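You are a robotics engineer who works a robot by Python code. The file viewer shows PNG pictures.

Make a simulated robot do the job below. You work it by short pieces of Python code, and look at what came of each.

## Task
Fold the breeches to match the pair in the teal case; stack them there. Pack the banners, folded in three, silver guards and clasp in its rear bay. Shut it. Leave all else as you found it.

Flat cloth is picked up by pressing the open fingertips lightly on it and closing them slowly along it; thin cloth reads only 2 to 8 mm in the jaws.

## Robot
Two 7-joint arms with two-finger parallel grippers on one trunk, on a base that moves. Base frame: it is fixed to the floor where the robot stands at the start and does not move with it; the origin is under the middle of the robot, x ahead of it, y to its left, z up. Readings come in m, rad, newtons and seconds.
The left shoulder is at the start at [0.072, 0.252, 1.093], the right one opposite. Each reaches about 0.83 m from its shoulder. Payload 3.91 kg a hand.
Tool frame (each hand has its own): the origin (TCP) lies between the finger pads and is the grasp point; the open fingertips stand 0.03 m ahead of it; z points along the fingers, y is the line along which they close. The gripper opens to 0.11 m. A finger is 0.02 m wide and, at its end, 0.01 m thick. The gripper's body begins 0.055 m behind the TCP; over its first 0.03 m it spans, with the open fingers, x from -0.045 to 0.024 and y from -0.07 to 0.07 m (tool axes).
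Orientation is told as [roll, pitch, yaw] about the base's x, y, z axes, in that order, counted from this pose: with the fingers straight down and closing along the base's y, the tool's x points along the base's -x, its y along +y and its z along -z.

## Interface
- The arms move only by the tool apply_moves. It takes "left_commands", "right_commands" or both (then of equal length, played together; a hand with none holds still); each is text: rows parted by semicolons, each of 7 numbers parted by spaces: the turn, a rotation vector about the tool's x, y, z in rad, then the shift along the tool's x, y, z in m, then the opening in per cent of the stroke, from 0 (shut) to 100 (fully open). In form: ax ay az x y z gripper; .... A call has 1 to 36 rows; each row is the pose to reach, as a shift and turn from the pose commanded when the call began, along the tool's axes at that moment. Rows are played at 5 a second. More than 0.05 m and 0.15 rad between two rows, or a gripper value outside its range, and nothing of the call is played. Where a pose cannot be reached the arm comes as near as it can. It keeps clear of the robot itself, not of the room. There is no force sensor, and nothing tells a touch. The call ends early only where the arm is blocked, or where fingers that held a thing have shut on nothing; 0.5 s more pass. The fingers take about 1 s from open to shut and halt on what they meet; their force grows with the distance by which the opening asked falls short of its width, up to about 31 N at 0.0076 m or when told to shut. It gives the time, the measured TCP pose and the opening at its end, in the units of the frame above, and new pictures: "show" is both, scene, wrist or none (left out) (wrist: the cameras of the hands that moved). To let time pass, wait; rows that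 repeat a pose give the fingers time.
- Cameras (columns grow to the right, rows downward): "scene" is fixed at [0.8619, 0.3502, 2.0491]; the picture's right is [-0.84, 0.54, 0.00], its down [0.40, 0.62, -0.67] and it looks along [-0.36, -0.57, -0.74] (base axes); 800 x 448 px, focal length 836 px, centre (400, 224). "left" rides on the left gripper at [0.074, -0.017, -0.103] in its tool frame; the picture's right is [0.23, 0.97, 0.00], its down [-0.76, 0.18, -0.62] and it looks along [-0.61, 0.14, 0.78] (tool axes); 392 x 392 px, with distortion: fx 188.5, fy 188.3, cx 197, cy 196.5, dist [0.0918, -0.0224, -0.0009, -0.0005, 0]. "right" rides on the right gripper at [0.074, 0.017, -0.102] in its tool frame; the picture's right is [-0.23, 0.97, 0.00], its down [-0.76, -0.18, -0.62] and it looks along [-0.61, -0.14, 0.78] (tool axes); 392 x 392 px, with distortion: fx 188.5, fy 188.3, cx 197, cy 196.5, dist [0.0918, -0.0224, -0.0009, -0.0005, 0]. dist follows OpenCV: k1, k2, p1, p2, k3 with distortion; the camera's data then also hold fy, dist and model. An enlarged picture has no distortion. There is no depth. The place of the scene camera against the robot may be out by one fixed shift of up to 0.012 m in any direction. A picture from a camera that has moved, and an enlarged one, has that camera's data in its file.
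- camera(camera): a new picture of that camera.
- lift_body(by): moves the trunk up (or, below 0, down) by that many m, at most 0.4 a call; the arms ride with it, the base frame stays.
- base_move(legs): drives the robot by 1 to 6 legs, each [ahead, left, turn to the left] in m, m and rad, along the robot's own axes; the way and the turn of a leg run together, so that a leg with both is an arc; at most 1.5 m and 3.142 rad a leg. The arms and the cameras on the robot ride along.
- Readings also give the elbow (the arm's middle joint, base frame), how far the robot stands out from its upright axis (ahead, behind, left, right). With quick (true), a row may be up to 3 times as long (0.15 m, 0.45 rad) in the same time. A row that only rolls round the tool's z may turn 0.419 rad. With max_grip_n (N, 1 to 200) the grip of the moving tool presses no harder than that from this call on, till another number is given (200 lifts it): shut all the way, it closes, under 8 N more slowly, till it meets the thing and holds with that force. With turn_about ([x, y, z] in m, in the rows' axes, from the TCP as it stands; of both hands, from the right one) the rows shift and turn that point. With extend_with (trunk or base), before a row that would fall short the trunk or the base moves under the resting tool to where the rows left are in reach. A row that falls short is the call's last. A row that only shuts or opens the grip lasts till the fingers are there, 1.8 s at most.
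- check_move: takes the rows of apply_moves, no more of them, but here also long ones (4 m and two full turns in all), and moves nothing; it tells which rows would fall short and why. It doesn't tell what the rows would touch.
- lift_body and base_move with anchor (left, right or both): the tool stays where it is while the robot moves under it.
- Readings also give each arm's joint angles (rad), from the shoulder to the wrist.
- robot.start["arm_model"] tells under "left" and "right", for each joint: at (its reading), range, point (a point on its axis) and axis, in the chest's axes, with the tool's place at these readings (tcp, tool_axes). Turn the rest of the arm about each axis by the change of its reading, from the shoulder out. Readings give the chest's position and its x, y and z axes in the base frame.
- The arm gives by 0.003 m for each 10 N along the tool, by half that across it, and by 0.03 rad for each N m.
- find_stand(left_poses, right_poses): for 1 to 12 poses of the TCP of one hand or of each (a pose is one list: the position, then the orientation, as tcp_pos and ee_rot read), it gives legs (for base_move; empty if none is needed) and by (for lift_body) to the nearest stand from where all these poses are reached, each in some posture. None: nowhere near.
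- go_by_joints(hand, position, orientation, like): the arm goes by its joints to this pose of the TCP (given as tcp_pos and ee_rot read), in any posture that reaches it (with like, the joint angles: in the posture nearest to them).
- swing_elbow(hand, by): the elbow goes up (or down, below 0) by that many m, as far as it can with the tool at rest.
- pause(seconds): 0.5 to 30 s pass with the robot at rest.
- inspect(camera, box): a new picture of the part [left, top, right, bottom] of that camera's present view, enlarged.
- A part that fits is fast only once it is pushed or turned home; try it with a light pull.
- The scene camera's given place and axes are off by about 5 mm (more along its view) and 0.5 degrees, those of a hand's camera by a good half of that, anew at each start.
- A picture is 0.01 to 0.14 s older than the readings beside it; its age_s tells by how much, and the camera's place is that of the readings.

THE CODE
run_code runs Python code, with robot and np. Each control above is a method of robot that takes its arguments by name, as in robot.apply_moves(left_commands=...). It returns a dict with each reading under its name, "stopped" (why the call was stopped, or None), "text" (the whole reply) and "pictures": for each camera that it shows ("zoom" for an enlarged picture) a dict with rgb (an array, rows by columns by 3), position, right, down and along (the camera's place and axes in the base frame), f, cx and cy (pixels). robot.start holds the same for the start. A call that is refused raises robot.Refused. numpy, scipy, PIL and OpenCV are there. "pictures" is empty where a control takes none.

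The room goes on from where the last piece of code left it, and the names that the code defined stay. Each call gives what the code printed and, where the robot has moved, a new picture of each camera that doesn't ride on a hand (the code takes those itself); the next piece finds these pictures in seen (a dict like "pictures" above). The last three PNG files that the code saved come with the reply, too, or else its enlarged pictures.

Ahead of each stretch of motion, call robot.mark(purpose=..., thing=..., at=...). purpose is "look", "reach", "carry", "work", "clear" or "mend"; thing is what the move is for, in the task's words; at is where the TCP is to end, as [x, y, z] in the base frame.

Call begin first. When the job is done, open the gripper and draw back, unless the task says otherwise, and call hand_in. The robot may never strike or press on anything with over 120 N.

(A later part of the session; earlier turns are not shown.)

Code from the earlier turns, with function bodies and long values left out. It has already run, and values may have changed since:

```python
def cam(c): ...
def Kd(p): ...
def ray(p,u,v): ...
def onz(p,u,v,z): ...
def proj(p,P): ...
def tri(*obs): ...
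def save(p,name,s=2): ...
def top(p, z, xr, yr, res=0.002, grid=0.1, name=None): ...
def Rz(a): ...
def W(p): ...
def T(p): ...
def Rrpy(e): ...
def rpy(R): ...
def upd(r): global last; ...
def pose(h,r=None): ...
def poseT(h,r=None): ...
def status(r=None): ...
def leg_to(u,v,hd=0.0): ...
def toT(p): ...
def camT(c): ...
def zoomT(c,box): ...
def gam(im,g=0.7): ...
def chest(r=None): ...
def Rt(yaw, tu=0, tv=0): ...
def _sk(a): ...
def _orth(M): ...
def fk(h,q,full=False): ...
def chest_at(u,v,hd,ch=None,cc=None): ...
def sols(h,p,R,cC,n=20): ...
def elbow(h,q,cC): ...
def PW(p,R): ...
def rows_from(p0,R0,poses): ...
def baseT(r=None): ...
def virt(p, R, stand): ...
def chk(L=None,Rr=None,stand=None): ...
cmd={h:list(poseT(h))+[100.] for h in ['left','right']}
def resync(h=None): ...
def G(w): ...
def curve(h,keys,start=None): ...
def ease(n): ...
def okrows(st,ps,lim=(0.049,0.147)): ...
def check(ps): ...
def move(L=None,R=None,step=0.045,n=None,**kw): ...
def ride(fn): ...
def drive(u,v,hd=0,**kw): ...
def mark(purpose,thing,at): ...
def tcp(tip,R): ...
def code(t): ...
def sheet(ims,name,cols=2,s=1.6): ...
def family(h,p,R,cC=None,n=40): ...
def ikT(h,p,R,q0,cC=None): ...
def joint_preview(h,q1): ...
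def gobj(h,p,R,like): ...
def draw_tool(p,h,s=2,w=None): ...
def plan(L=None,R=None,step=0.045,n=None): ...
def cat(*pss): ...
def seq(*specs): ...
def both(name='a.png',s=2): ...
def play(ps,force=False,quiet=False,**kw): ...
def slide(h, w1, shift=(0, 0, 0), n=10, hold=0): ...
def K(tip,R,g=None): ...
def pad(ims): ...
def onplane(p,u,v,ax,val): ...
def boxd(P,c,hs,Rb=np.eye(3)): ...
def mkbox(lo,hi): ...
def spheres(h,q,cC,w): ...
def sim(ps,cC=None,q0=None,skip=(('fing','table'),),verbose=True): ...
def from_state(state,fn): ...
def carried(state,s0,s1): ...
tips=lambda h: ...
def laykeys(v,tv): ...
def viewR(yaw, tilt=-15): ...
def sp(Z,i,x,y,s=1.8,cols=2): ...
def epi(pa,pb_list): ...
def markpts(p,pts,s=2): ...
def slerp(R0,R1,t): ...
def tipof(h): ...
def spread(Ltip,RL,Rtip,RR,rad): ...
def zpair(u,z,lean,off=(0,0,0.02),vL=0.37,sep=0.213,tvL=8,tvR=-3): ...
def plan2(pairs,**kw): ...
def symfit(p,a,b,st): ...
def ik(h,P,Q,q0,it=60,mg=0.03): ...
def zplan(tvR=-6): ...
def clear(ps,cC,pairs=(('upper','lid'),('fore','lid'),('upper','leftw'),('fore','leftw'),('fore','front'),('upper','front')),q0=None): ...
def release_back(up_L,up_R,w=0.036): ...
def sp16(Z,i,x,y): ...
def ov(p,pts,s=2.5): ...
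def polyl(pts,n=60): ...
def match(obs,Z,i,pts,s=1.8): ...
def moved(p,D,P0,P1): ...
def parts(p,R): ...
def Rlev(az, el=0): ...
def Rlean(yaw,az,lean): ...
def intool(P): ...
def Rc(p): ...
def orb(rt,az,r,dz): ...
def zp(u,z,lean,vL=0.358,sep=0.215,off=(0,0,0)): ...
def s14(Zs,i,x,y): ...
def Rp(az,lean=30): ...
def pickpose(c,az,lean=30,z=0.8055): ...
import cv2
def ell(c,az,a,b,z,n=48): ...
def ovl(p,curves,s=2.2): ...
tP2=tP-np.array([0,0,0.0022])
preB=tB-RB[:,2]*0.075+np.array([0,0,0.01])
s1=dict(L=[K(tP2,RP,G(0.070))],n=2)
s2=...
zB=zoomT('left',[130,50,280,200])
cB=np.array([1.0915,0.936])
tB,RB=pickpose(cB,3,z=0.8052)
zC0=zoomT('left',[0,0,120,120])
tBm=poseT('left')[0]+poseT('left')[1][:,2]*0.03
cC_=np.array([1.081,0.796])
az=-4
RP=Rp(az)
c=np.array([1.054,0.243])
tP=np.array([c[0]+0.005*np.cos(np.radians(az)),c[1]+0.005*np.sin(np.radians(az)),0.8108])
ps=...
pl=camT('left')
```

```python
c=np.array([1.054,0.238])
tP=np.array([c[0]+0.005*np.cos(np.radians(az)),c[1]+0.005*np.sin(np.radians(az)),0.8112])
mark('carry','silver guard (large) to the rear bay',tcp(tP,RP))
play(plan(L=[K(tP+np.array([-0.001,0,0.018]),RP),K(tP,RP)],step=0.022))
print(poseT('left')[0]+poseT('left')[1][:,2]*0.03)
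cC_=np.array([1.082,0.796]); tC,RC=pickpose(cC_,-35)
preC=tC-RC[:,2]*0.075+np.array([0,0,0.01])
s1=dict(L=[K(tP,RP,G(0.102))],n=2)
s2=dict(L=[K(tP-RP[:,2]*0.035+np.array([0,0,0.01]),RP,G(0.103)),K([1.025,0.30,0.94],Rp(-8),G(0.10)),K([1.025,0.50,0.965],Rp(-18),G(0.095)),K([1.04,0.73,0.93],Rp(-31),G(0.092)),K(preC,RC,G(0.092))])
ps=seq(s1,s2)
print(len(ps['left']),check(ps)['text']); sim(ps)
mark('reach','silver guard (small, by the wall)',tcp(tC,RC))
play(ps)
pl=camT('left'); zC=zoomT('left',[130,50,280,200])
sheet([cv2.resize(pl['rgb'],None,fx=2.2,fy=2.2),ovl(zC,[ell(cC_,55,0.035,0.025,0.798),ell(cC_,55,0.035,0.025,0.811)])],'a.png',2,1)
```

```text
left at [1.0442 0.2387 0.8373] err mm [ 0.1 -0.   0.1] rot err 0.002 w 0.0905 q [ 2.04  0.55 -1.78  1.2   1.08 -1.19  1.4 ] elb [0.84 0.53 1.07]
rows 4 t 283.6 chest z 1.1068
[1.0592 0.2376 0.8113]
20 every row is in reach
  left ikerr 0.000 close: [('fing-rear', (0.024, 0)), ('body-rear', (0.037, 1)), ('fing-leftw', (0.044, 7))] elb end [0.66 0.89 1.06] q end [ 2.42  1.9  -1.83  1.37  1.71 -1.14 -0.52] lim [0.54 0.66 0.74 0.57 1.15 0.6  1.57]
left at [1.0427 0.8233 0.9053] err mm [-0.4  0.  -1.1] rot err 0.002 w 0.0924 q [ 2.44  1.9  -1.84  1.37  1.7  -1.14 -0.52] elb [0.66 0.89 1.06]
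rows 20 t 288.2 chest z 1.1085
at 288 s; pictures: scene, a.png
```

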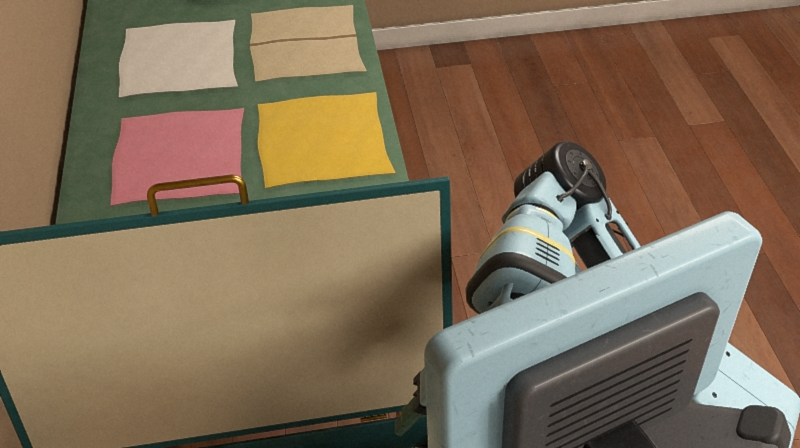

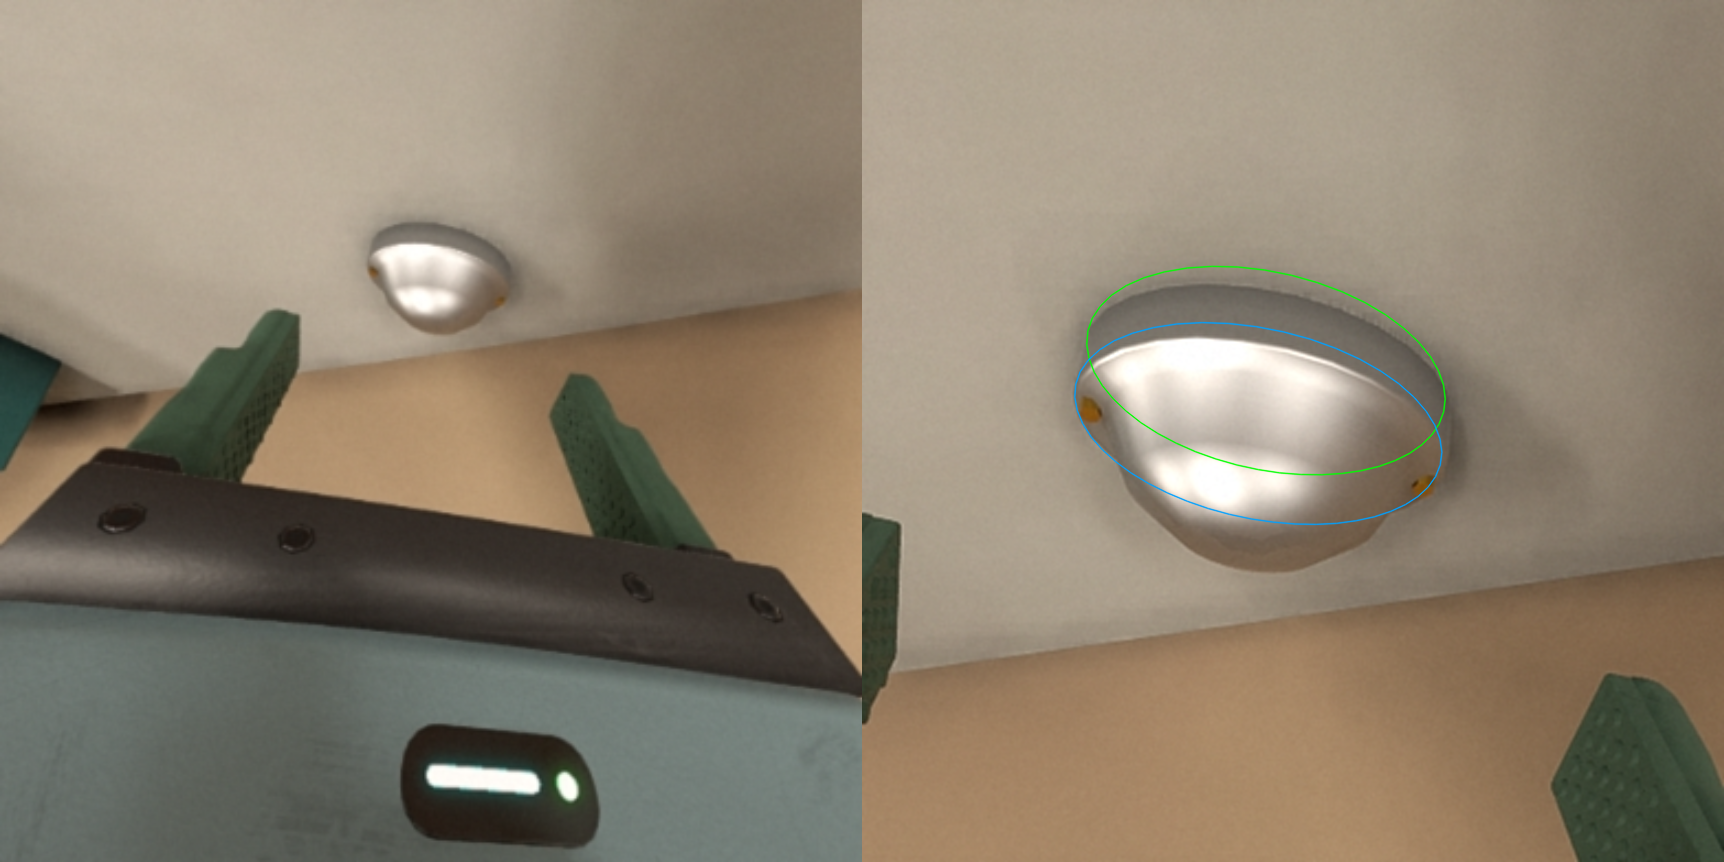

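```python
cC_=np.array([1.0842,0.7955]); tC,RC=pickpose(cC_,-35,z=0.8052)
ps=plan(L=[K(tC-RC[:,2]*0.02,RC,G(0.088)),K(tC,RC,G(0.086))],step=0.025)
print(check(ps)['text']); sim(ps)
mark('reach','silver guard (small, by the wall)',tcp(tC,RC))
play(ps)
r=play({'left':slide('left',0.058,(0,0,0),3,1)})
tCm=poseT('left')[0]+poseT('left')[1][:,2]*0.03; print(tCm)
p1=camT('left')
az=-80; RP=Rp(az); c=np.array([0.972,0.084])
tP=np.array([c[0]+0.005*np.cos(np.radians(az)),c[1]+0.005*np.sin(np.radians(az)),0.8112])
ps=plan(L=[K(tC+np.array([-0.012,0.0,0.06]),RC),K([1.02,0.62,0.955],Rp(-45)),K([0.985,0.36,0.965],Rp(-62)),K([0.97,0.15,0.925],Rp(-77)),K(tP+np.array([-0.002,0.012,0.06]),RP)],step=0.04)
print(len(ps['left']),check(ps)['text']); sim(ps)
save(p1['rgb'],'a.png')
```

```text
every row is in reach
  left ikerr 0.000 close: [('fing-wall', (0.031, 3)), ('body-wall', (0.033, 3)), ('cam-table', (0.064, 3))] elb end [0.7  0.87 1.07] q end [ 2.45  1.74 -2.17  1.21  1.9  -0.87 -0.61] lim [0.52 0.69 0.4  1.17 0.96 0.92 2.39]
left at [1.0756 0.8014 0.8303] err mm [-0.4  0.1 -0.9] rot err 0.003 w 0.0862 q [ 2.4   1.74 -2.14  1.21  1.92 -0.85 -0.61] elb [0.7  0.87 1.07]
rows 4 t 289.3 chest z 1.1085
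left at [1.0755 0.8016 0.8309] err mm [-0.5  0.4 -0.3] rot err 0.003 w 0.0702 q [ 2.4   1.74 -2.14  1.22  1.92 -0.86 -0.61] elb [0.7  0.87 1.07]
rows 4 t 290.9 chest z 1.1085
[1.0877 0.7931 0.8049]
24 every row is in reach
  left ikerr 0.000 close: [('body-wall', (0.036, 0)), ('fing-rightw', (0.037, 23)), ('fing-wall', (0.042, 0))] elb end [0.83 0.48 1.09] q end [ 2.09  0.41 -1.71  1.02  1.73 -0.94 -0.17] lim [0.53 0.71 0.5  0.62 1.01 0.75 2.43]
at 291 s; pictures: scene, a.png
```

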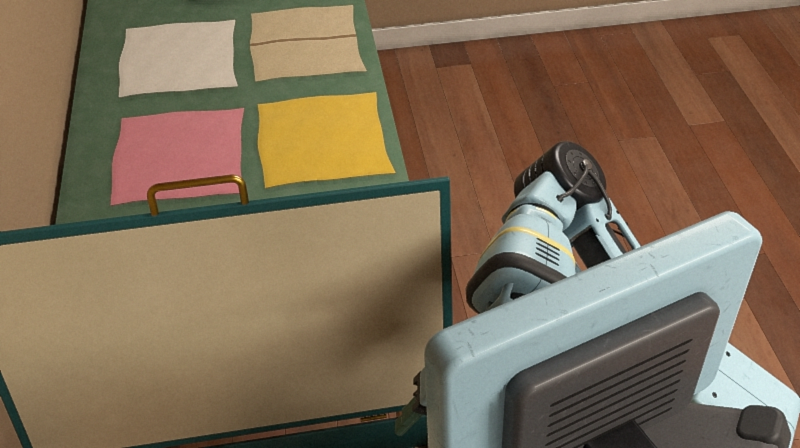

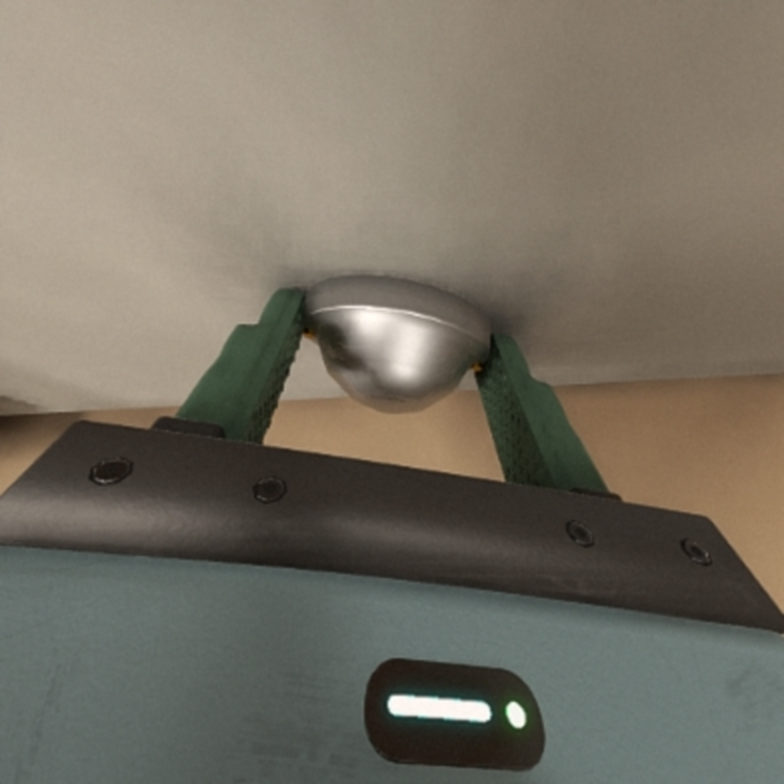

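```python
mark('carry','silver guard (small) to the rear bay',tcp(tP,RP))
play(ps)
pl=camT('left')
sheet([ovl(pl,[ell(c,90+az,0.035,0.023,0.8055),ell([1.05,0.13],-27,0.045,0.029,0.8185),ell([0.885,0.084],0,0.025,0.025,0.8055)],2.4)],'a.png',1,1)
ps=plan(L=[K(tP+np.array([0,0.002,0.018]),RP),K(tP,RP)],step=0.022)
print(check(ps)['text']); sim(ps)
```

```text
left at [0.9679 0.1056 0.8972] err mm [-0.4 -0.3  0. ] rot err 0.003 w 0.0702 q [ 2.09  0.41 -1.7   1.02  1.72 -0.94 -0.17] elb [0.83 0.48 1.09]
rows 24 t 296.1 chest z 1.1077
every row is in reach
  left ikerr 0.000 close: [('fing-rightw', (0.025, 3)), ('body-rightw', (0.033, 3)), ('body-lid', (0.04, 3))] elb end [0.82 0.46 1.06] q end [ 1.99  0.34 -1.7   0.89  1.72 -0.87 -0.24] lim [0.89 0.74 0.86 0.85 1.14 1.08 2.76]
at 296 s; pictures: scene, a.png
```

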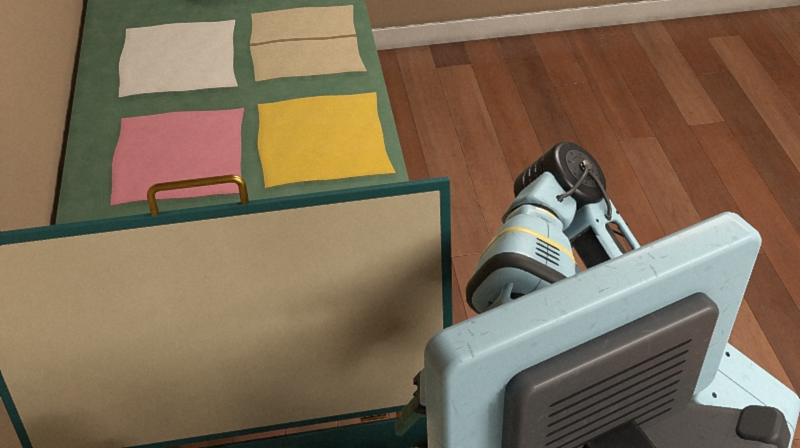

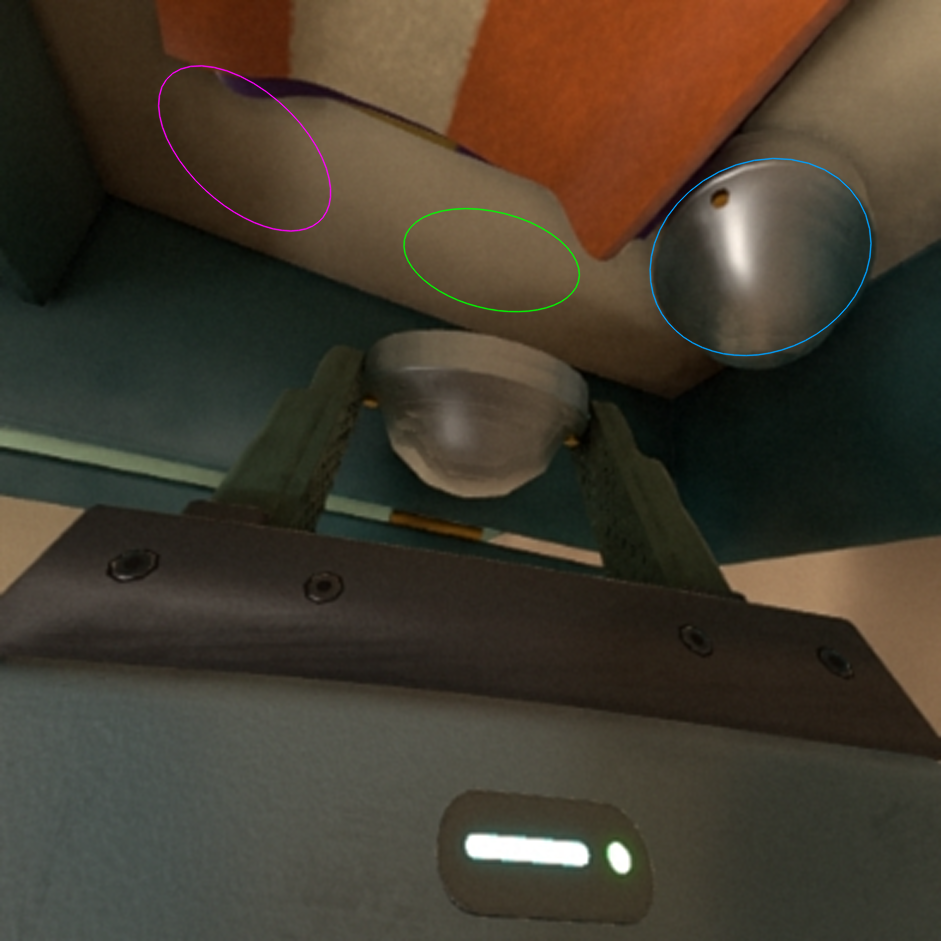

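```python
c=np.array([0.972,0.081])
tP=np.array([c[0]+0.005*np.cos(np.radians(az)),c[1]+0.005*np.sin(np.radians(az)),0.8115])
mark('carry','silver guard (small) to the rear bay',tcp(tP,RP))
play(plan(L=[K(tP+np.array([0,0.001,0.018]),RP),K(tP,RP)],step=0.022))
print(poseT('left')[0]+poseT('left')[1][:,2]*0.03)
s1=dict(L=[K(tP,RP,G(0.082))],n=2)
s2=dict(L=[K(tP-RP[:,2]*0.03+np.array([0,0,0.015]),RP,G(0.083)),K([0.975,0.16,0.935],Rp(-72),G(0.083)),K([1.02,0.50,0.975],Rp(-15),G(0.085)),K([0.93,0.87,0.96],Rp(35),G(0.09)),K([0.69,1.10,0.92],Rp(68),G(0.09))])
ps=seq(s1,s2)
print(len(ps['left']),check(ps)['text']); sim(ps)
```

```text
left at [0.9696 0.0906 0.8376] err mm [-0.7 -0.2  0.1] rot err 0.003 w 0.0702 q [ 1.99  0.33 -1.71  0.87  1.73 -0.87 -0.24] elb [0.82 0.46 1.06]
rows 4 t 297.3 chest z 1.1076
[0.9721 0.0759 0.8116]
31 left hand would fall short: row 29, 30, 31 (row 29: joint 1, 2, 6 at its end (1 is at the shoulder); short by 0.012 m and 0.017 rad; another posture of the arm reaches the last pose; with extend_with the robot looks for a place from which the rows are in reach)
  left ikerr 0.028 close: [('fing-rightw', (0.02, 1)), ('body-rightw', (0.03, 0)), ('body-lid', (0.037, 1))] elb end [0.5  0.87 0.91] q end [ 2.94  2.54 -1.19  1.76  0.48 -1.98  0.38] lim [0.03 0.03 0.67 0.46 1.13 0.03 2.02]
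at 297 s; pictures: scene
```

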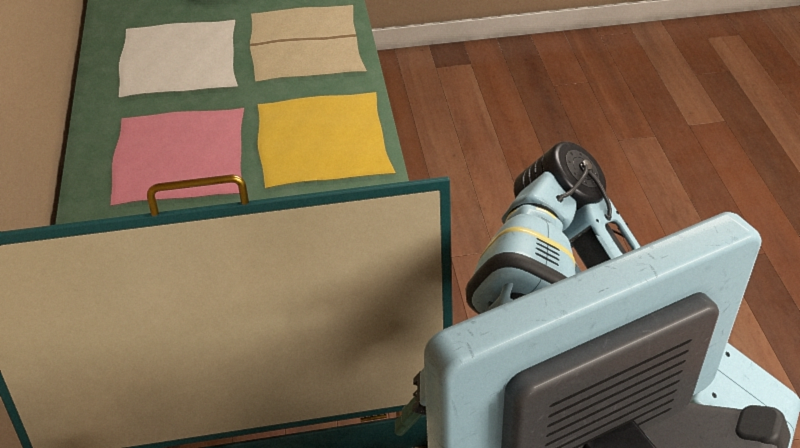

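```python
ST=(0.19,1.0,0)
s_now=tuple(float(x) for x in baseT())
cK=np.array([0.65,1.63]); tK,RK=pickpose(cK,45)
preK=tK-RK[:,2]*0.11+np.array([0,0,0.03])
stL=carried({'left':[tcp(preK,RK),RK,G(0.075)]},ST,s_now)['left']
tipL=stL[0]+stL[1][:,2]*0.03; print(tipL,preK)
s1=dict(L=[K(tP,RP,G(0.082))],n=2)
s2=dict(L=[K(tP-RP[:,2]*0.03+np.array([0,0,0.015]),RP,G(0.083)),K([0.975,0.16,0.935],Rp(-72),G(0.083)),K([0.99,0.42,0.975],Rp(-30),G(0.08)),K(tipL,stL[1],G(0.075))])
ps=seq(s1,s2)
print(len(ps['left']),check(ps)['text']); sim(ps)
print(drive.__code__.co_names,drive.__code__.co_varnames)
for f in (0.1,0.2,0.3,0.45):
    s_=[a_+(b_-a_)*f for a_,b_ in zip(s_now,ST)]; s_[0]+=0.05*4*f*(1-f)
    st_=carried({'right':list(cmd['right'])},s_now,tuple(s_))
    sim({'right':[st_['right']]},cC=chest_at(*s_))
```

```text
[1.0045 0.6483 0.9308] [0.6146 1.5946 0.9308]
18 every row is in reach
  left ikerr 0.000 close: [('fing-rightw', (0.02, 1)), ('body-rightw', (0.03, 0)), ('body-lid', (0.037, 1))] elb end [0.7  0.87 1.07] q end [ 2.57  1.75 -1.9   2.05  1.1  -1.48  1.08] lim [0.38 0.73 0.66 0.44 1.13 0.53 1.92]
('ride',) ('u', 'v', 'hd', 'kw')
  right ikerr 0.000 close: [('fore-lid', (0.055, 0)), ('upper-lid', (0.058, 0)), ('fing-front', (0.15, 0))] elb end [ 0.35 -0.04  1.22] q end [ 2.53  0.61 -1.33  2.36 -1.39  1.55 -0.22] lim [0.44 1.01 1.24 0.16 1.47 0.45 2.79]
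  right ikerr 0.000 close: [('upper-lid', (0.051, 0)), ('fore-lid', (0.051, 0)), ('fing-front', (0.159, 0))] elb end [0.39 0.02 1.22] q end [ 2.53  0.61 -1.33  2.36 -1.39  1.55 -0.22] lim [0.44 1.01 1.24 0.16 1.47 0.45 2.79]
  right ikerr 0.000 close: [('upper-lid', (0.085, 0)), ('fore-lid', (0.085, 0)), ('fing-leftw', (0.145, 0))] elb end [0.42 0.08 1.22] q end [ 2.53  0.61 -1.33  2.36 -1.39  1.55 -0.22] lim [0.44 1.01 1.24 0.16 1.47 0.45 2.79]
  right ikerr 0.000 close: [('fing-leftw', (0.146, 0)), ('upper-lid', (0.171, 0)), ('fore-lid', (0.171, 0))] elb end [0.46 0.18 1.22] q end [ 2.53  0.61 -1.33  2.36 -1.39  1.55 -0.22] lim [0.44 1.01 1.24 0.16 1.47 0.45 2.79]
at 297 s; pictures: scene
```

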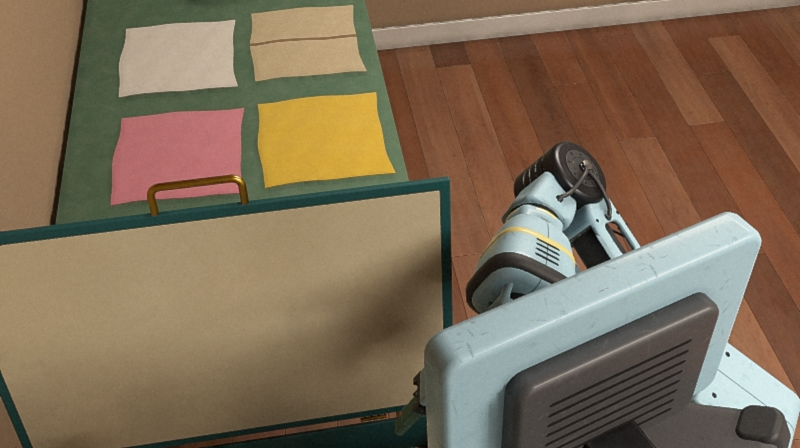

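```python
mark('clear','silver guard (small)',stL[0])
play(ps)
pr0=camT('right')
mark('reach','last silver guard and the clasp',tcp(preK,RK))
drive(*ST)
pl=camT('left'); pr=camT('right')
sheet([pl['rgb'],pr['rgb'],pr0['rgb']],'a.png',3,1.5)
```

```text
left at [0.9898 0.6474 0.9565] err mm [ 0.2  0.9 -0.2] rot err 0.006 w 0.0753 q [ 2.58  1.76 -1.92  2.05  1.1  -1.48  1.08] elb [0.7  0.87 1.07]
rows 18 t 301.9 chest z 1.1084
left T [0.606  1.5929 0.9569] rpy [ -0.3 -29.9  44.9] w 0.0753 q [ 2.58  1.76 -1.92  2.05  1.1  -1.48  1.08] elb [0.24  1.591 1.073]
right T [0.5435 0.9264 1.0886] rpy [ 24.7   0.3 -64.7] w 0.0601 q [ 2.52  0.6  -1.34  2.37 -1.41  1.55 -0.2 ] elb [0.524 0.589 1.225]
t 307.0 base T [0.1918 1.0056] hd -0.2 chest [0.2455 1.0072 1.1083] trunk [-0.363, 0.152] out [0.46, 0.3, 0.65, 0.48]
at 307 s; pictures: scene, a.png
```

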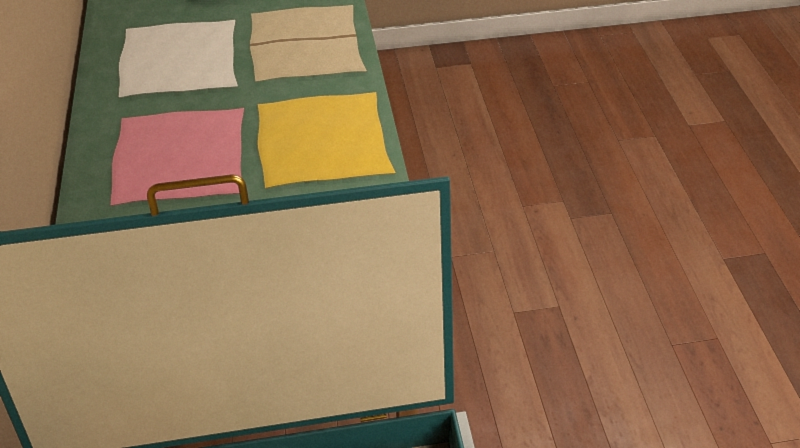

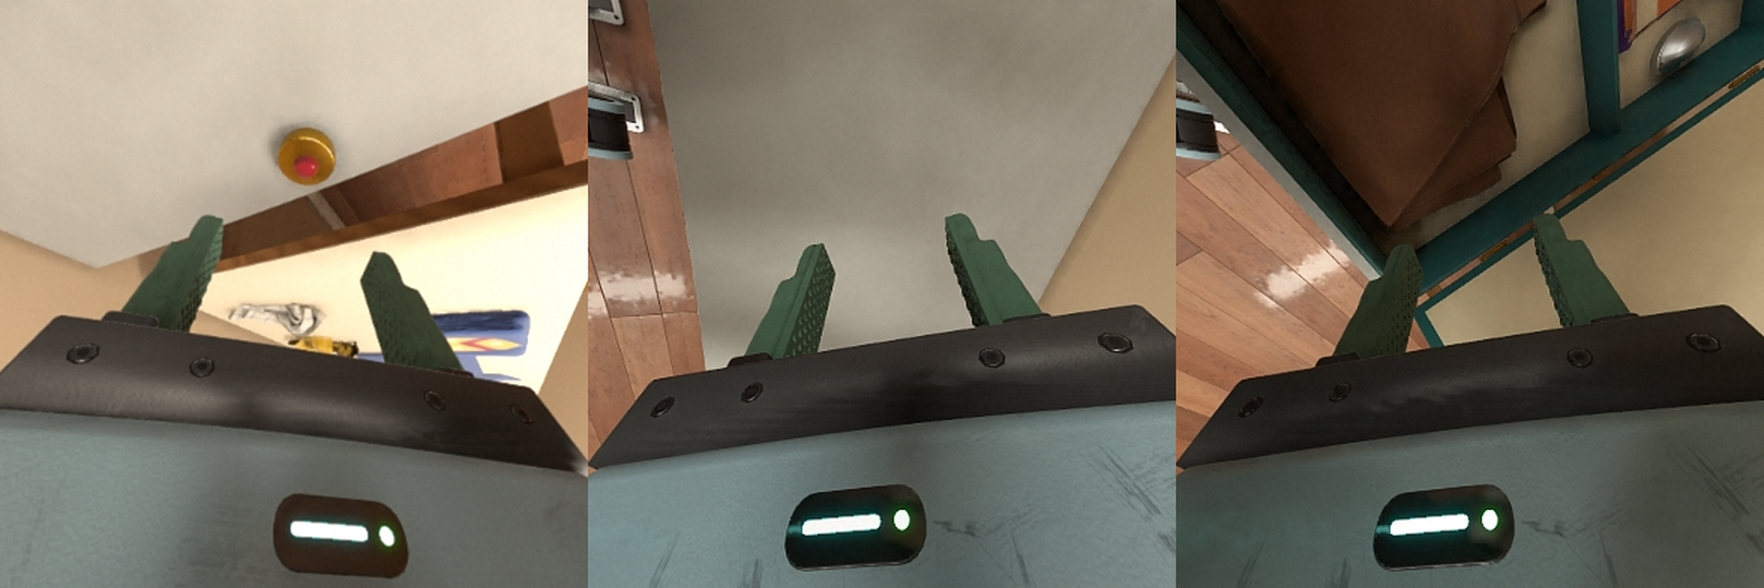

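```python
zK=zoomT('left',[170,70,240,140])
print(onz(pl,306/1.5,155/1.5,0.808))
cK=onz(pl,306/1.5,155/1.5,0.808)[:2]
sheet([ovl(zK,[ell(cK,0,0.025,0.025,0.798),ell(cK,0,0.025,0.025,0.811)]),cv2.resize(zK['rgb'],None,fx=2.2,fy=2.2,interpolation=cv2.INTER_CUBIC)],'a.png',2,1)
resync()
cD=np.array([0.64,1.19]); tD,RD=pickpose(cD,20)
preD=tD-RD[:,2]*0.11+np.array([0,0,0.02])
ps=plan(R=[K(preD,RD,G(0.085))])
print(len(ps['right']),check(ps)['text']); sim(ps)
```

```text
[0.6487 1.6421 0.808 ]
12 every row is in reach
  right ikerr 0.000 close: [('cam-table', (0.179, 11)), ('body-table', (0.186, 11)), ('wrist-table', (0.196, 11))] elb end [0.57 0.85 1.19] q end [ 2.38 -0.19 -1.73  1.81 -1.87  1.35 -1.41] lim [0.46 0.21 0.84 0.16 0.99 0.46 1.59]
at 307 s; pictures: scene, a.png
```

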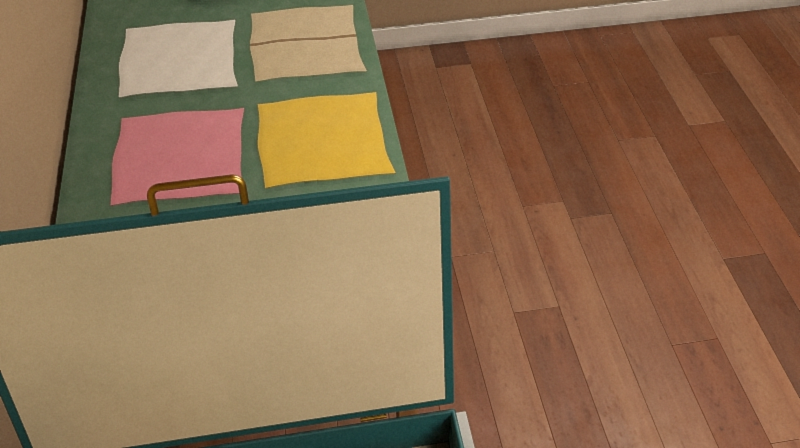

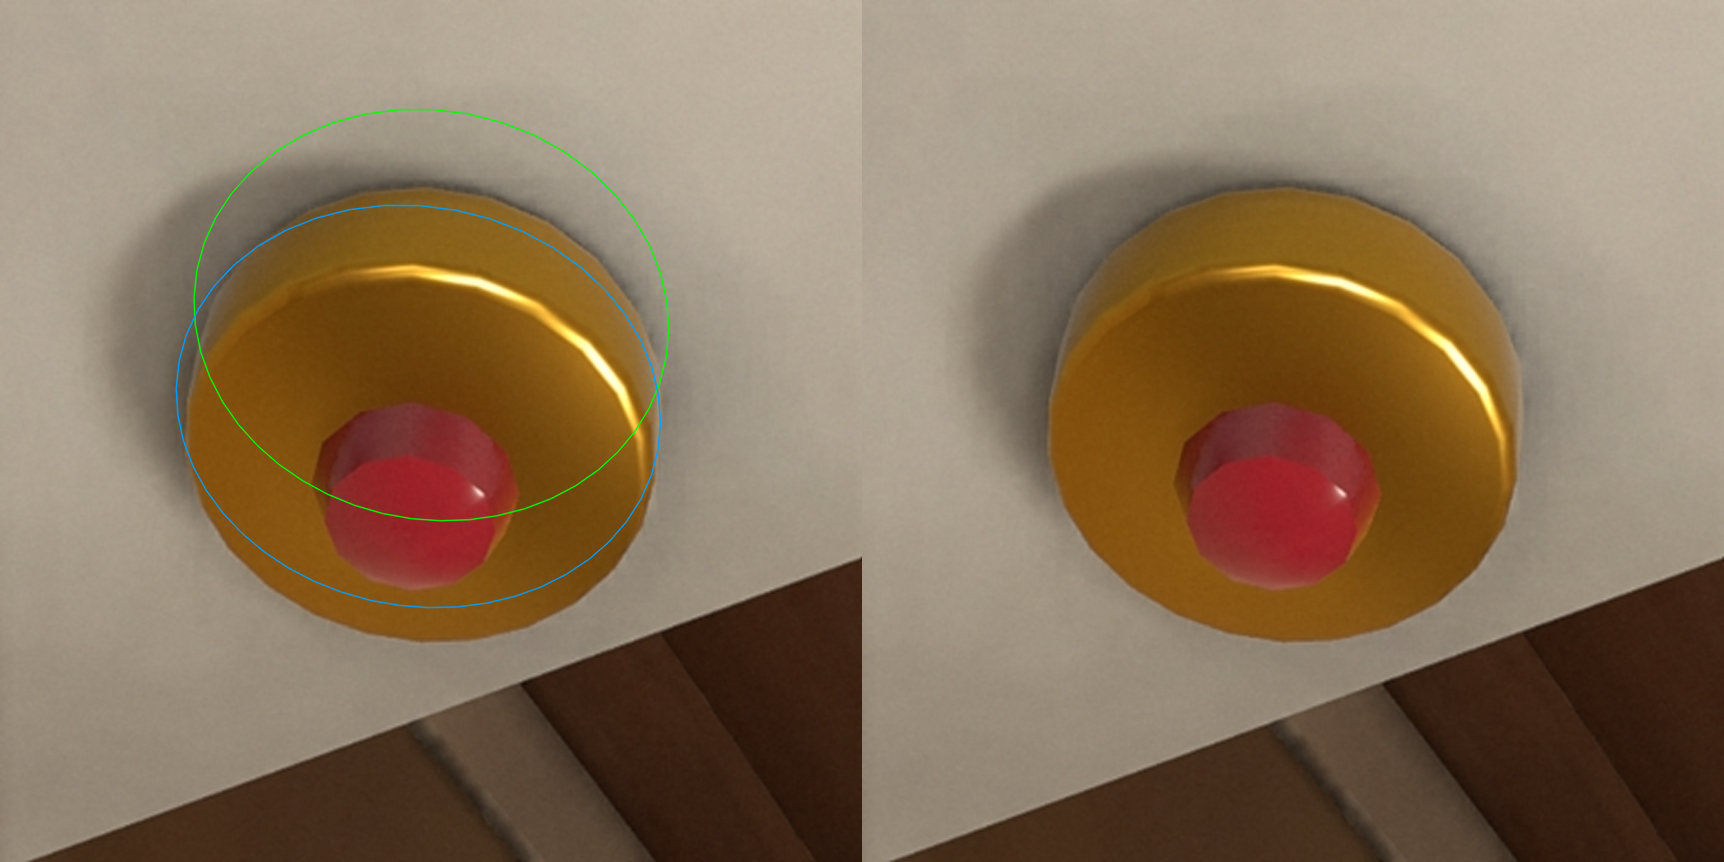

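```python
from scipy.optimize import least_squares
topP=[(300,297),(415,268),(545,310),(620,385),(648,480),(600,580),(520,628),(420,641),(300,607),(215,520),(187,430),(215,350)]
botP=[(430,187),(330,203),(540,225),(615,285),(250,255)]
def resK(x):
    r=[np.linalg.norm(onz(zK,a/2.2,b/2.2,x[3])[:2]-x[:2])-x[2] for a,b in topP]
    r+=[np.linalg.norm(onz(zK,a/2.2,b/2.2,0.798)[:2]-x[:2])-x[2] for a,b in botP]
    return r
f=least_squares(resK,[0.65,1.645,0.024,0.81]); print(f.x,np.round(np.array(f.fun)*1000,1))
cK=f.x[:2]
mark('reach','last silver guard (small)',tcp(tD,RD))
play(ps)
pr=camT('right'); 
sheet([pr['rgb']],'a.png',1,2.2)
```

```text
[0.6529 1.6488 0.0244 0.8091] [-0.7  0.3 -0.  -0.2  0.2  0.1  0.   0.   0.  -0.5  0.3  0.5  0.3  0.1 -0.4 -0.1 -0. ]
right at [0.579  1.1685 0.9466] err mm [ 0.   0.7 -0.1] rot err 0.003 w 0.085 q [ 2.3  -0.18 -1.67  1.81 -1.94  1.44 -1.45] elb [0.58 0.84 1.16]
rows 12 t 310.0 chest z 1.1084
at 310 s; pictures: scene, a.png
```

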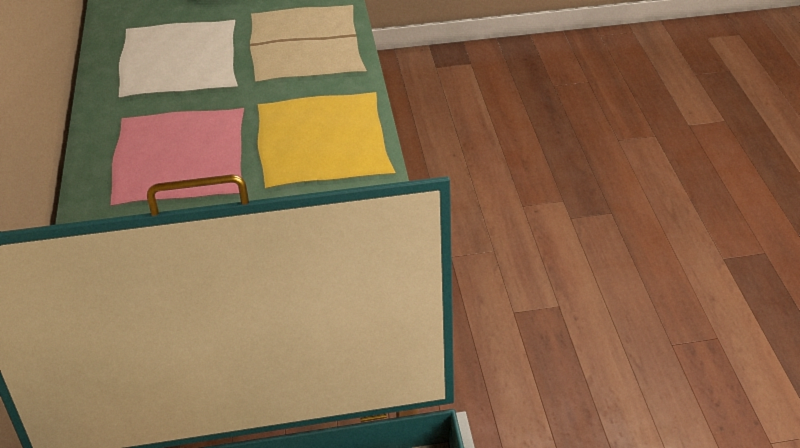

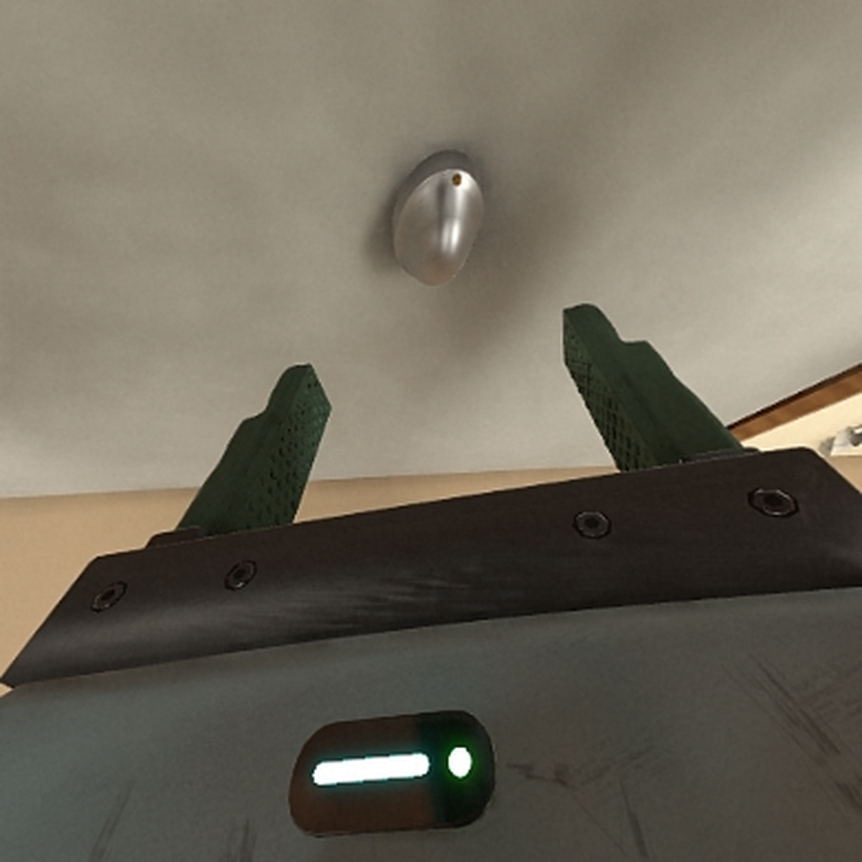

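```python
zD=zoomT('right',[160,58,240,138])
rv=onz(pr,457/2.2,180/2.2,0.814); print(rv)
cD=rv[:2]+0.0315*np.array([np.cos(0.05),np.sin(0.05)])
t1=top(zD,0.811,(0.59,0.70),(1.13,1.24),res=0.00013,grid=0.02)
sheet([ovl(zD,[ell(cD,3,0.035,0.0225,0.798),ell(cD,3,0.035,0.0225,0.811)]),t1],'a.png',2,1)
print(cD)
```

```text
[0.6    1.1986 0.814 ]
Traceback (most recent call last):
  File "code161", line 6, in <module>
    sheet([ovl(zD,[ell(cD,3,0.035,0.0225,0.798),ell(cD,3,0.035,0.0225,0.811)]),t1],'a.png',2,1)
    ~~~~~^^^^^^^^^^^^^^^^^^^^^^^^^^^^^^^^^^^^^^^^^^^^^^^^^^^^^^^^^^^^^^^^^^^^^^^^^^^^^^^^^^^^^^
  File "code14", line 5, in sheet
    save(np.vstack([np.hstack(ims[i:i+cols]) for i in range(0,len(ims),cols)]),name,s)
                    ~~~~~~~~~^^^^^^^^^^^^^^^
ValueError: all the input array dimensions except for the concatenation axis must match exactly, but along dimension 0, the array at index 0 has size 862 and the array at index 1 has size 847
at 310 s; pictures: 793_zoom.png
```

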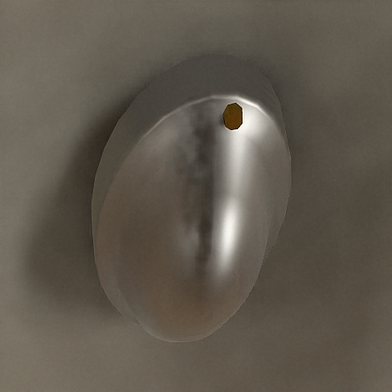

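```python
rimP=[(220,96),(190,103),(160,122),(141,137),(255,105),(275,124),(289,160),(290,190),(100,225),(97,260),(108,300)]
botD=[(215,54),(180,63),(245,61),(150,85),(270,87),(120,125)]
def resD(x):
    c=x[:2]; a=x[2]; R=np.array([[np.cos(a),np.sin(a)],[-np.sin(a),np.cos(a)]])
    def e(P):
        q=R@(P[:2]-c); return (np.hypot(q[0]/0.035,q[1]/x[3])-1)*0.027
    return [e(onz(zD,u_,v_,x[4])) for u_,v_ in rimP]+[e(onz(zD,u_,v_,0.798)) for u_,v_ in botD]
f=least_squares(resD,[0.632,1.2,0.0,0.0225,0.811]); print(f.x,np.degrees(f.x[2]),np.round(np.array(f.fun)*1000,1))
cD=f.x[:2]; azD=np.degrees(f.x[2])
sheet([ovl(zD,[ell(cD,azD,0.035,f.x[3],0.798),ell(cD,azD,0.035,f.x[3],f.x[4])]),cv2.resize(t1,(862,862))],'a.png',2,1)
```

```text
[ 0.6323  1.1949 -0.1401  0.0226  0.811 ] -8.025814820077589 [ 0.   0.1  0.   0.5 -0.2 -0.3 -0.   0.2 -0.3  0.1  0.4  0.2  0.2  0.1 -0.1  0.  -0.6]
at 310 s; pictures: a.png
```

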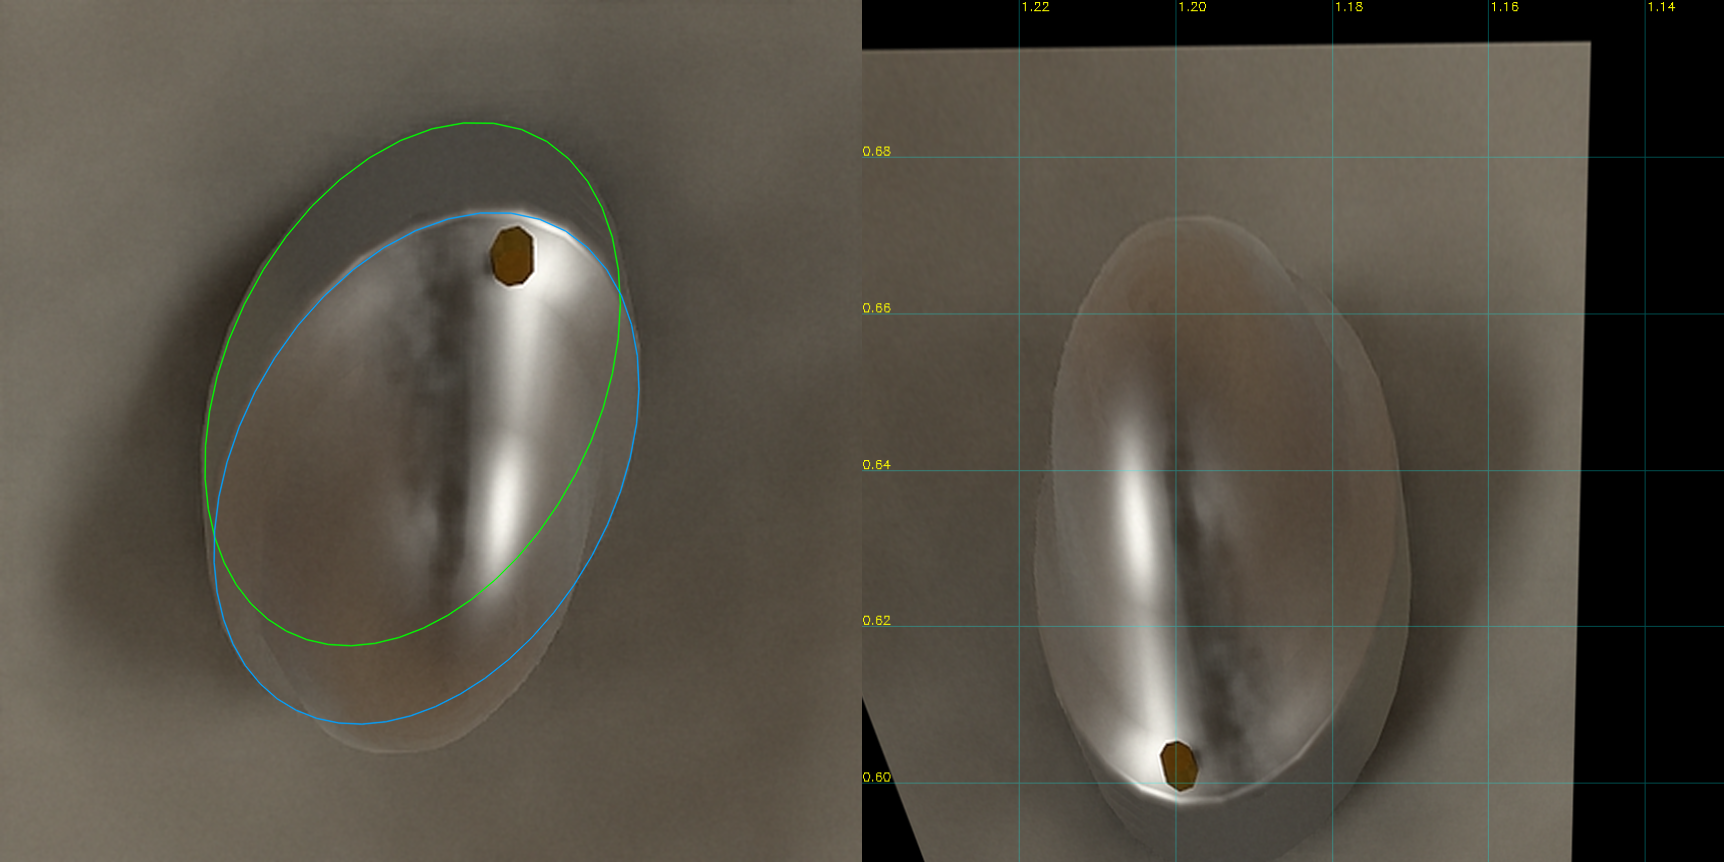

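```python
tD,RD=pickpose(cD,azD,z=0.8055); tK,RK=pickpose(cK,45,z=0.805)
ps=plan(L=[K(tK-RK[:,2]*0.03,RK,G(0.072)),K(tK,RK,G(0.068))],R=[K(tD-RD[:,2]*0.035+np.array([0,0,0.005]),RD,G(0.07)),K(tD,RD,G(0.065))],step=0.025)
print(len(ps['left']),check(ps)['text']); sim(ps)
mark('reach','last silver guard (right hand) and clasp (left hand)',tcp(tD,RD))
play(ps)
p0=camT('left'); p1=camT('right')
r=play({'left':slide('left',0.037,(0,0,0),3,1),'right':slide('right',0.033,(0,0,0),3,1)})
tKm=poseT('left')[0]+poseT('left')[1][:,2]*0.03; tDm=poseT('right')[0]+poseT('right')[1][:,2]*0.03; print(tKm,tDm)
sheet([camT('left')['rgb'],camT('right')['rgb']],'a.png',2,2)
```

```text
9 right hand would fall short: row 4, 5, 6, 7, 8, 9 (row 4: the arm would meet the robot's body; short by 0.016 m and 0.087 rad; no clear posture reaches the last pose from here; it does with the base 0.071 m ahead and 0.071 to the left; it does with the tool turned by [0.227, 0.07, 0.087] rad about the base axes; with extend_with the robot looks for a place from which the rows are in reach)
  left ikerr 0.000 close: [('cam-table', (0.063, 8)), ('body-table', (0.07, 8)), ('wrist-table', (0.08, 8))] elb end [0.28 1.59 1.09] q end [ 2.42  1.6  -2.2   1.75  1.01 -1.01  1.16] lim [0.39 0.81 0.37 0.47 1.78 0.55 1.84]
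  right ikerr 0.002 close: [('cam-table', (0.064, 8)), ('body-table', (0.07, 8)), ('wrist-table', (0.081, 8))] elb end [0.55 0.9  1.  ] q end [ 1.77 -0.36 -1.61  1.36 -2.38  1.72 -1.32] lim [0.68 0.03 0.8  0.73 0.48 0.21 1.59]
NOT PLAYED: right hand would fall short: row 4, 5, 6, 7, 8, 9 (row 4: the arm would meet the robot's body; short by 0.016 m and 0.087 rad; no clear posture reaches the last pose from here; it does with the base 0.071 m ahead and 0.071 to the left; it does with the tool turned by [0.227, 0.07, 0.087] rad about the base axes; with extend_with the robot looks for a place from which the rows are in reach)
Traceback (most recent call last):
  File "code163", line 6, in <module>
    play(ps)
    ~~~~^^^^
  File "code20", line 9, in play
    print('NOT PLAYED:',c['text']);raise RuntimeError('out of reach')
                                   ^^^^^^^^^^^^^^^^^^^^^^^^^^^^^^^^^^
RuntimeError: out of reach
at 310 s; pictures: scene
```

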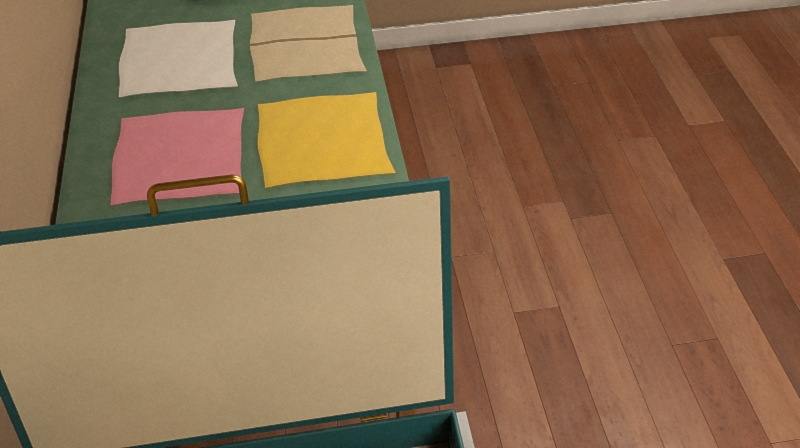

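```python
opts={}
for nm,(az_,ln,w_) in dict(ends=(azD+90,30,0.088),lean15=(azD,15,0.066),lean20=(azD+8,20,0.068)).items():
    t_,R_=pickpose(cD,az_,ln,z=0.8055 if ln==30 else 0.8035)
    if ln!=30: t_[:2]=cD+0.003*np.array([np.cos(np.radians(az_)),np.sin(np.radians(az_))])
    ps=plan(L=[K(tK-RK[:,2]*0.03,RK,G(0.072)),K(tK,RK,G(0.068))],R=[K(t_-R_[:,2]*0.035+np.array([0,0,0.005]),R_,G(w_+0.003)),K(t_,R_,G(w_))],step=0.03)
    opts[nm]=(ps,t_,R_)
    print(nm,len(ps['left']),check(ps)['text'][:200]); sim({'right':ps['right']})
```

```text
ends 14 every row is in reach
  right ikerr 0.000 close: [('cam-table', (0.064, 13)), ('body-table', (0.071, 13)), ('wrist-table', (0.081, 13))] elb end [0.59 0.79 1.07] q end [ 2.02 -0.02 -1.8   1.55 -1.75  0.83 -2.93] lim [0.67 0.24 0.77 0.69 0.91 0.59 0.07]
lean15 8 right hand would fall short: row 4, 5, 6, 7, 8 (row 4: the arm would meet the robot's body; short by 0.019 m and 0.105 rad; no clear posture reaches the last pose from here; it does with the base 0.07
  right ikerr 0.000 close: [('body-table', (0.082, 7)), ('wrist-table', (0.093, 7)), ('cam-table', (0.094, 7))] elb end [0.56 0.9  1.08] q end [ 2.04 -0.36 -1.78  1.25 -1.82  1.43 -1.34] lim [0.68 0.04 0.78 0.75 0.95 0.52 1.57]
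lean20 6 right hand would fall short: row 3, 4, 5, 6 (row 3: the arm would meet the robot's body; short by 0.019 m and 0.07 rad; no clear posture reaches the last pose from here; it does with the base 0.071 m 
  right ikerr 0.000 close: [('body-table', (0.078, 5)), ('cam-table', (0.084, 5)), ('wrist-table', (0.089, 5))] elb end [0.57 0.89 1.08] q end [ 2.06 -0.35 -1.82  1.35 -1.9   1.39 -1.38] lim [0.69 0.06 0.75 0.76 0.94 0.55 1.57]
at 310 s; pictures: scene
```

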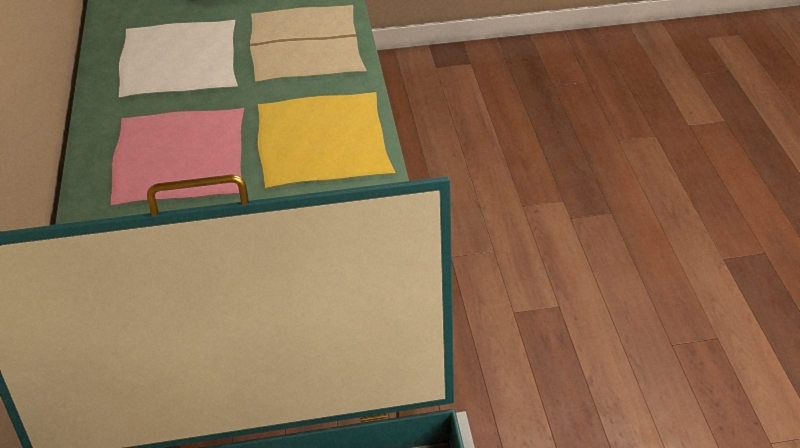

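```python
tD,RD=pickpose(cD,azD+87,30,z=0.8055)
ps=plan(L=[K(tK-RK[:,2]*0.03,RK,G(0.072)),K(tK,RK,G(0.068))],R=[K(tD-RD[:,2]*0.05+np.array([0,0,0.005]),RD,G(0.091)),K(tD,RD,G(0.088))],step=0.03)
print(len(ps['left']),check(ps)['text'])
print([np.round(b_[0]+b_[1][:,2]*0.03,3) for b_ in ps['right'][-6:]])
mark('reach','last silver guard (right hand) and clasp (left hand)',tcp(tD,RD))
play(ps)
p0=camT('left'); p1=camT('right')
r=play({'left':slide('left',0.037,(0,0,0),3,1),'right':slide('right',0.058,(0,0,0),3,1)})
tKm=poseT('left')[0]+poseT('left')[1][:,2]*0.03; tDm=poseT('right')[0]+poseT('right')[1][:,2]*0.03; print(tKm,tDm)
sheet([p0['rgb'],p1['rgb'],camT('left')['rgb'],camT('right')['rgb']],'a.png',2,1.8)
```

```text
14 every row is in reach
[array([0.623, 1.174, 0.88 ]), array([0.626, 1.175, 0.87 ]), array([0.628, 1.175, 0.859]), array([0.63 , 1.18 , 0.841]), array([0.632, 1.193, 0.817]), array([0.633, 1.2  , 0.806])]
left at [0.6459 1.6423 0.8311] err mm [0.1 0.6 0.1] rot err 0.004 w 0.0683 q [ 2.34  1.6  -2.12  1.74  1.01 -1.    1.16] elb [0.28 1.59 1.09]
right at [0.6301 1.185  0.8319] err mm [-0.3 -0.1  0.4] rot err 0.004 w 0.0881 q [ 2.02 -0.02 -1.8   1.57 -1.8   0.84 -2.84] elb [0.59 0.79 1.07]
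rows 14 t 313.3 chest z 1.1085
left at [0.6458 1.642  0.8311] err mm [-0.1  0.2  0.1] rot err 0.005 w 0.0476 q [ 2.34  1.6  -2.12  1.75  1.   -1.01  1.17] elb [0.28 1.59 1.09]
right at [0.6297 1.1847 0.8316] err mm [-0.7 -0.4  0.1] rot err 0.01 w 0.0702 q [ 2.01 -0.02 -1.79  1.57 -1.79  0.84 -2.85] elb [0.59 0.79 1.07]
rows 4 t 314.8 chest z 1.1085
[0.6565 1.6526 0.8052] [0.6323 1.1996 0.8057]
at 315 s; pictures: scene, a.png
```

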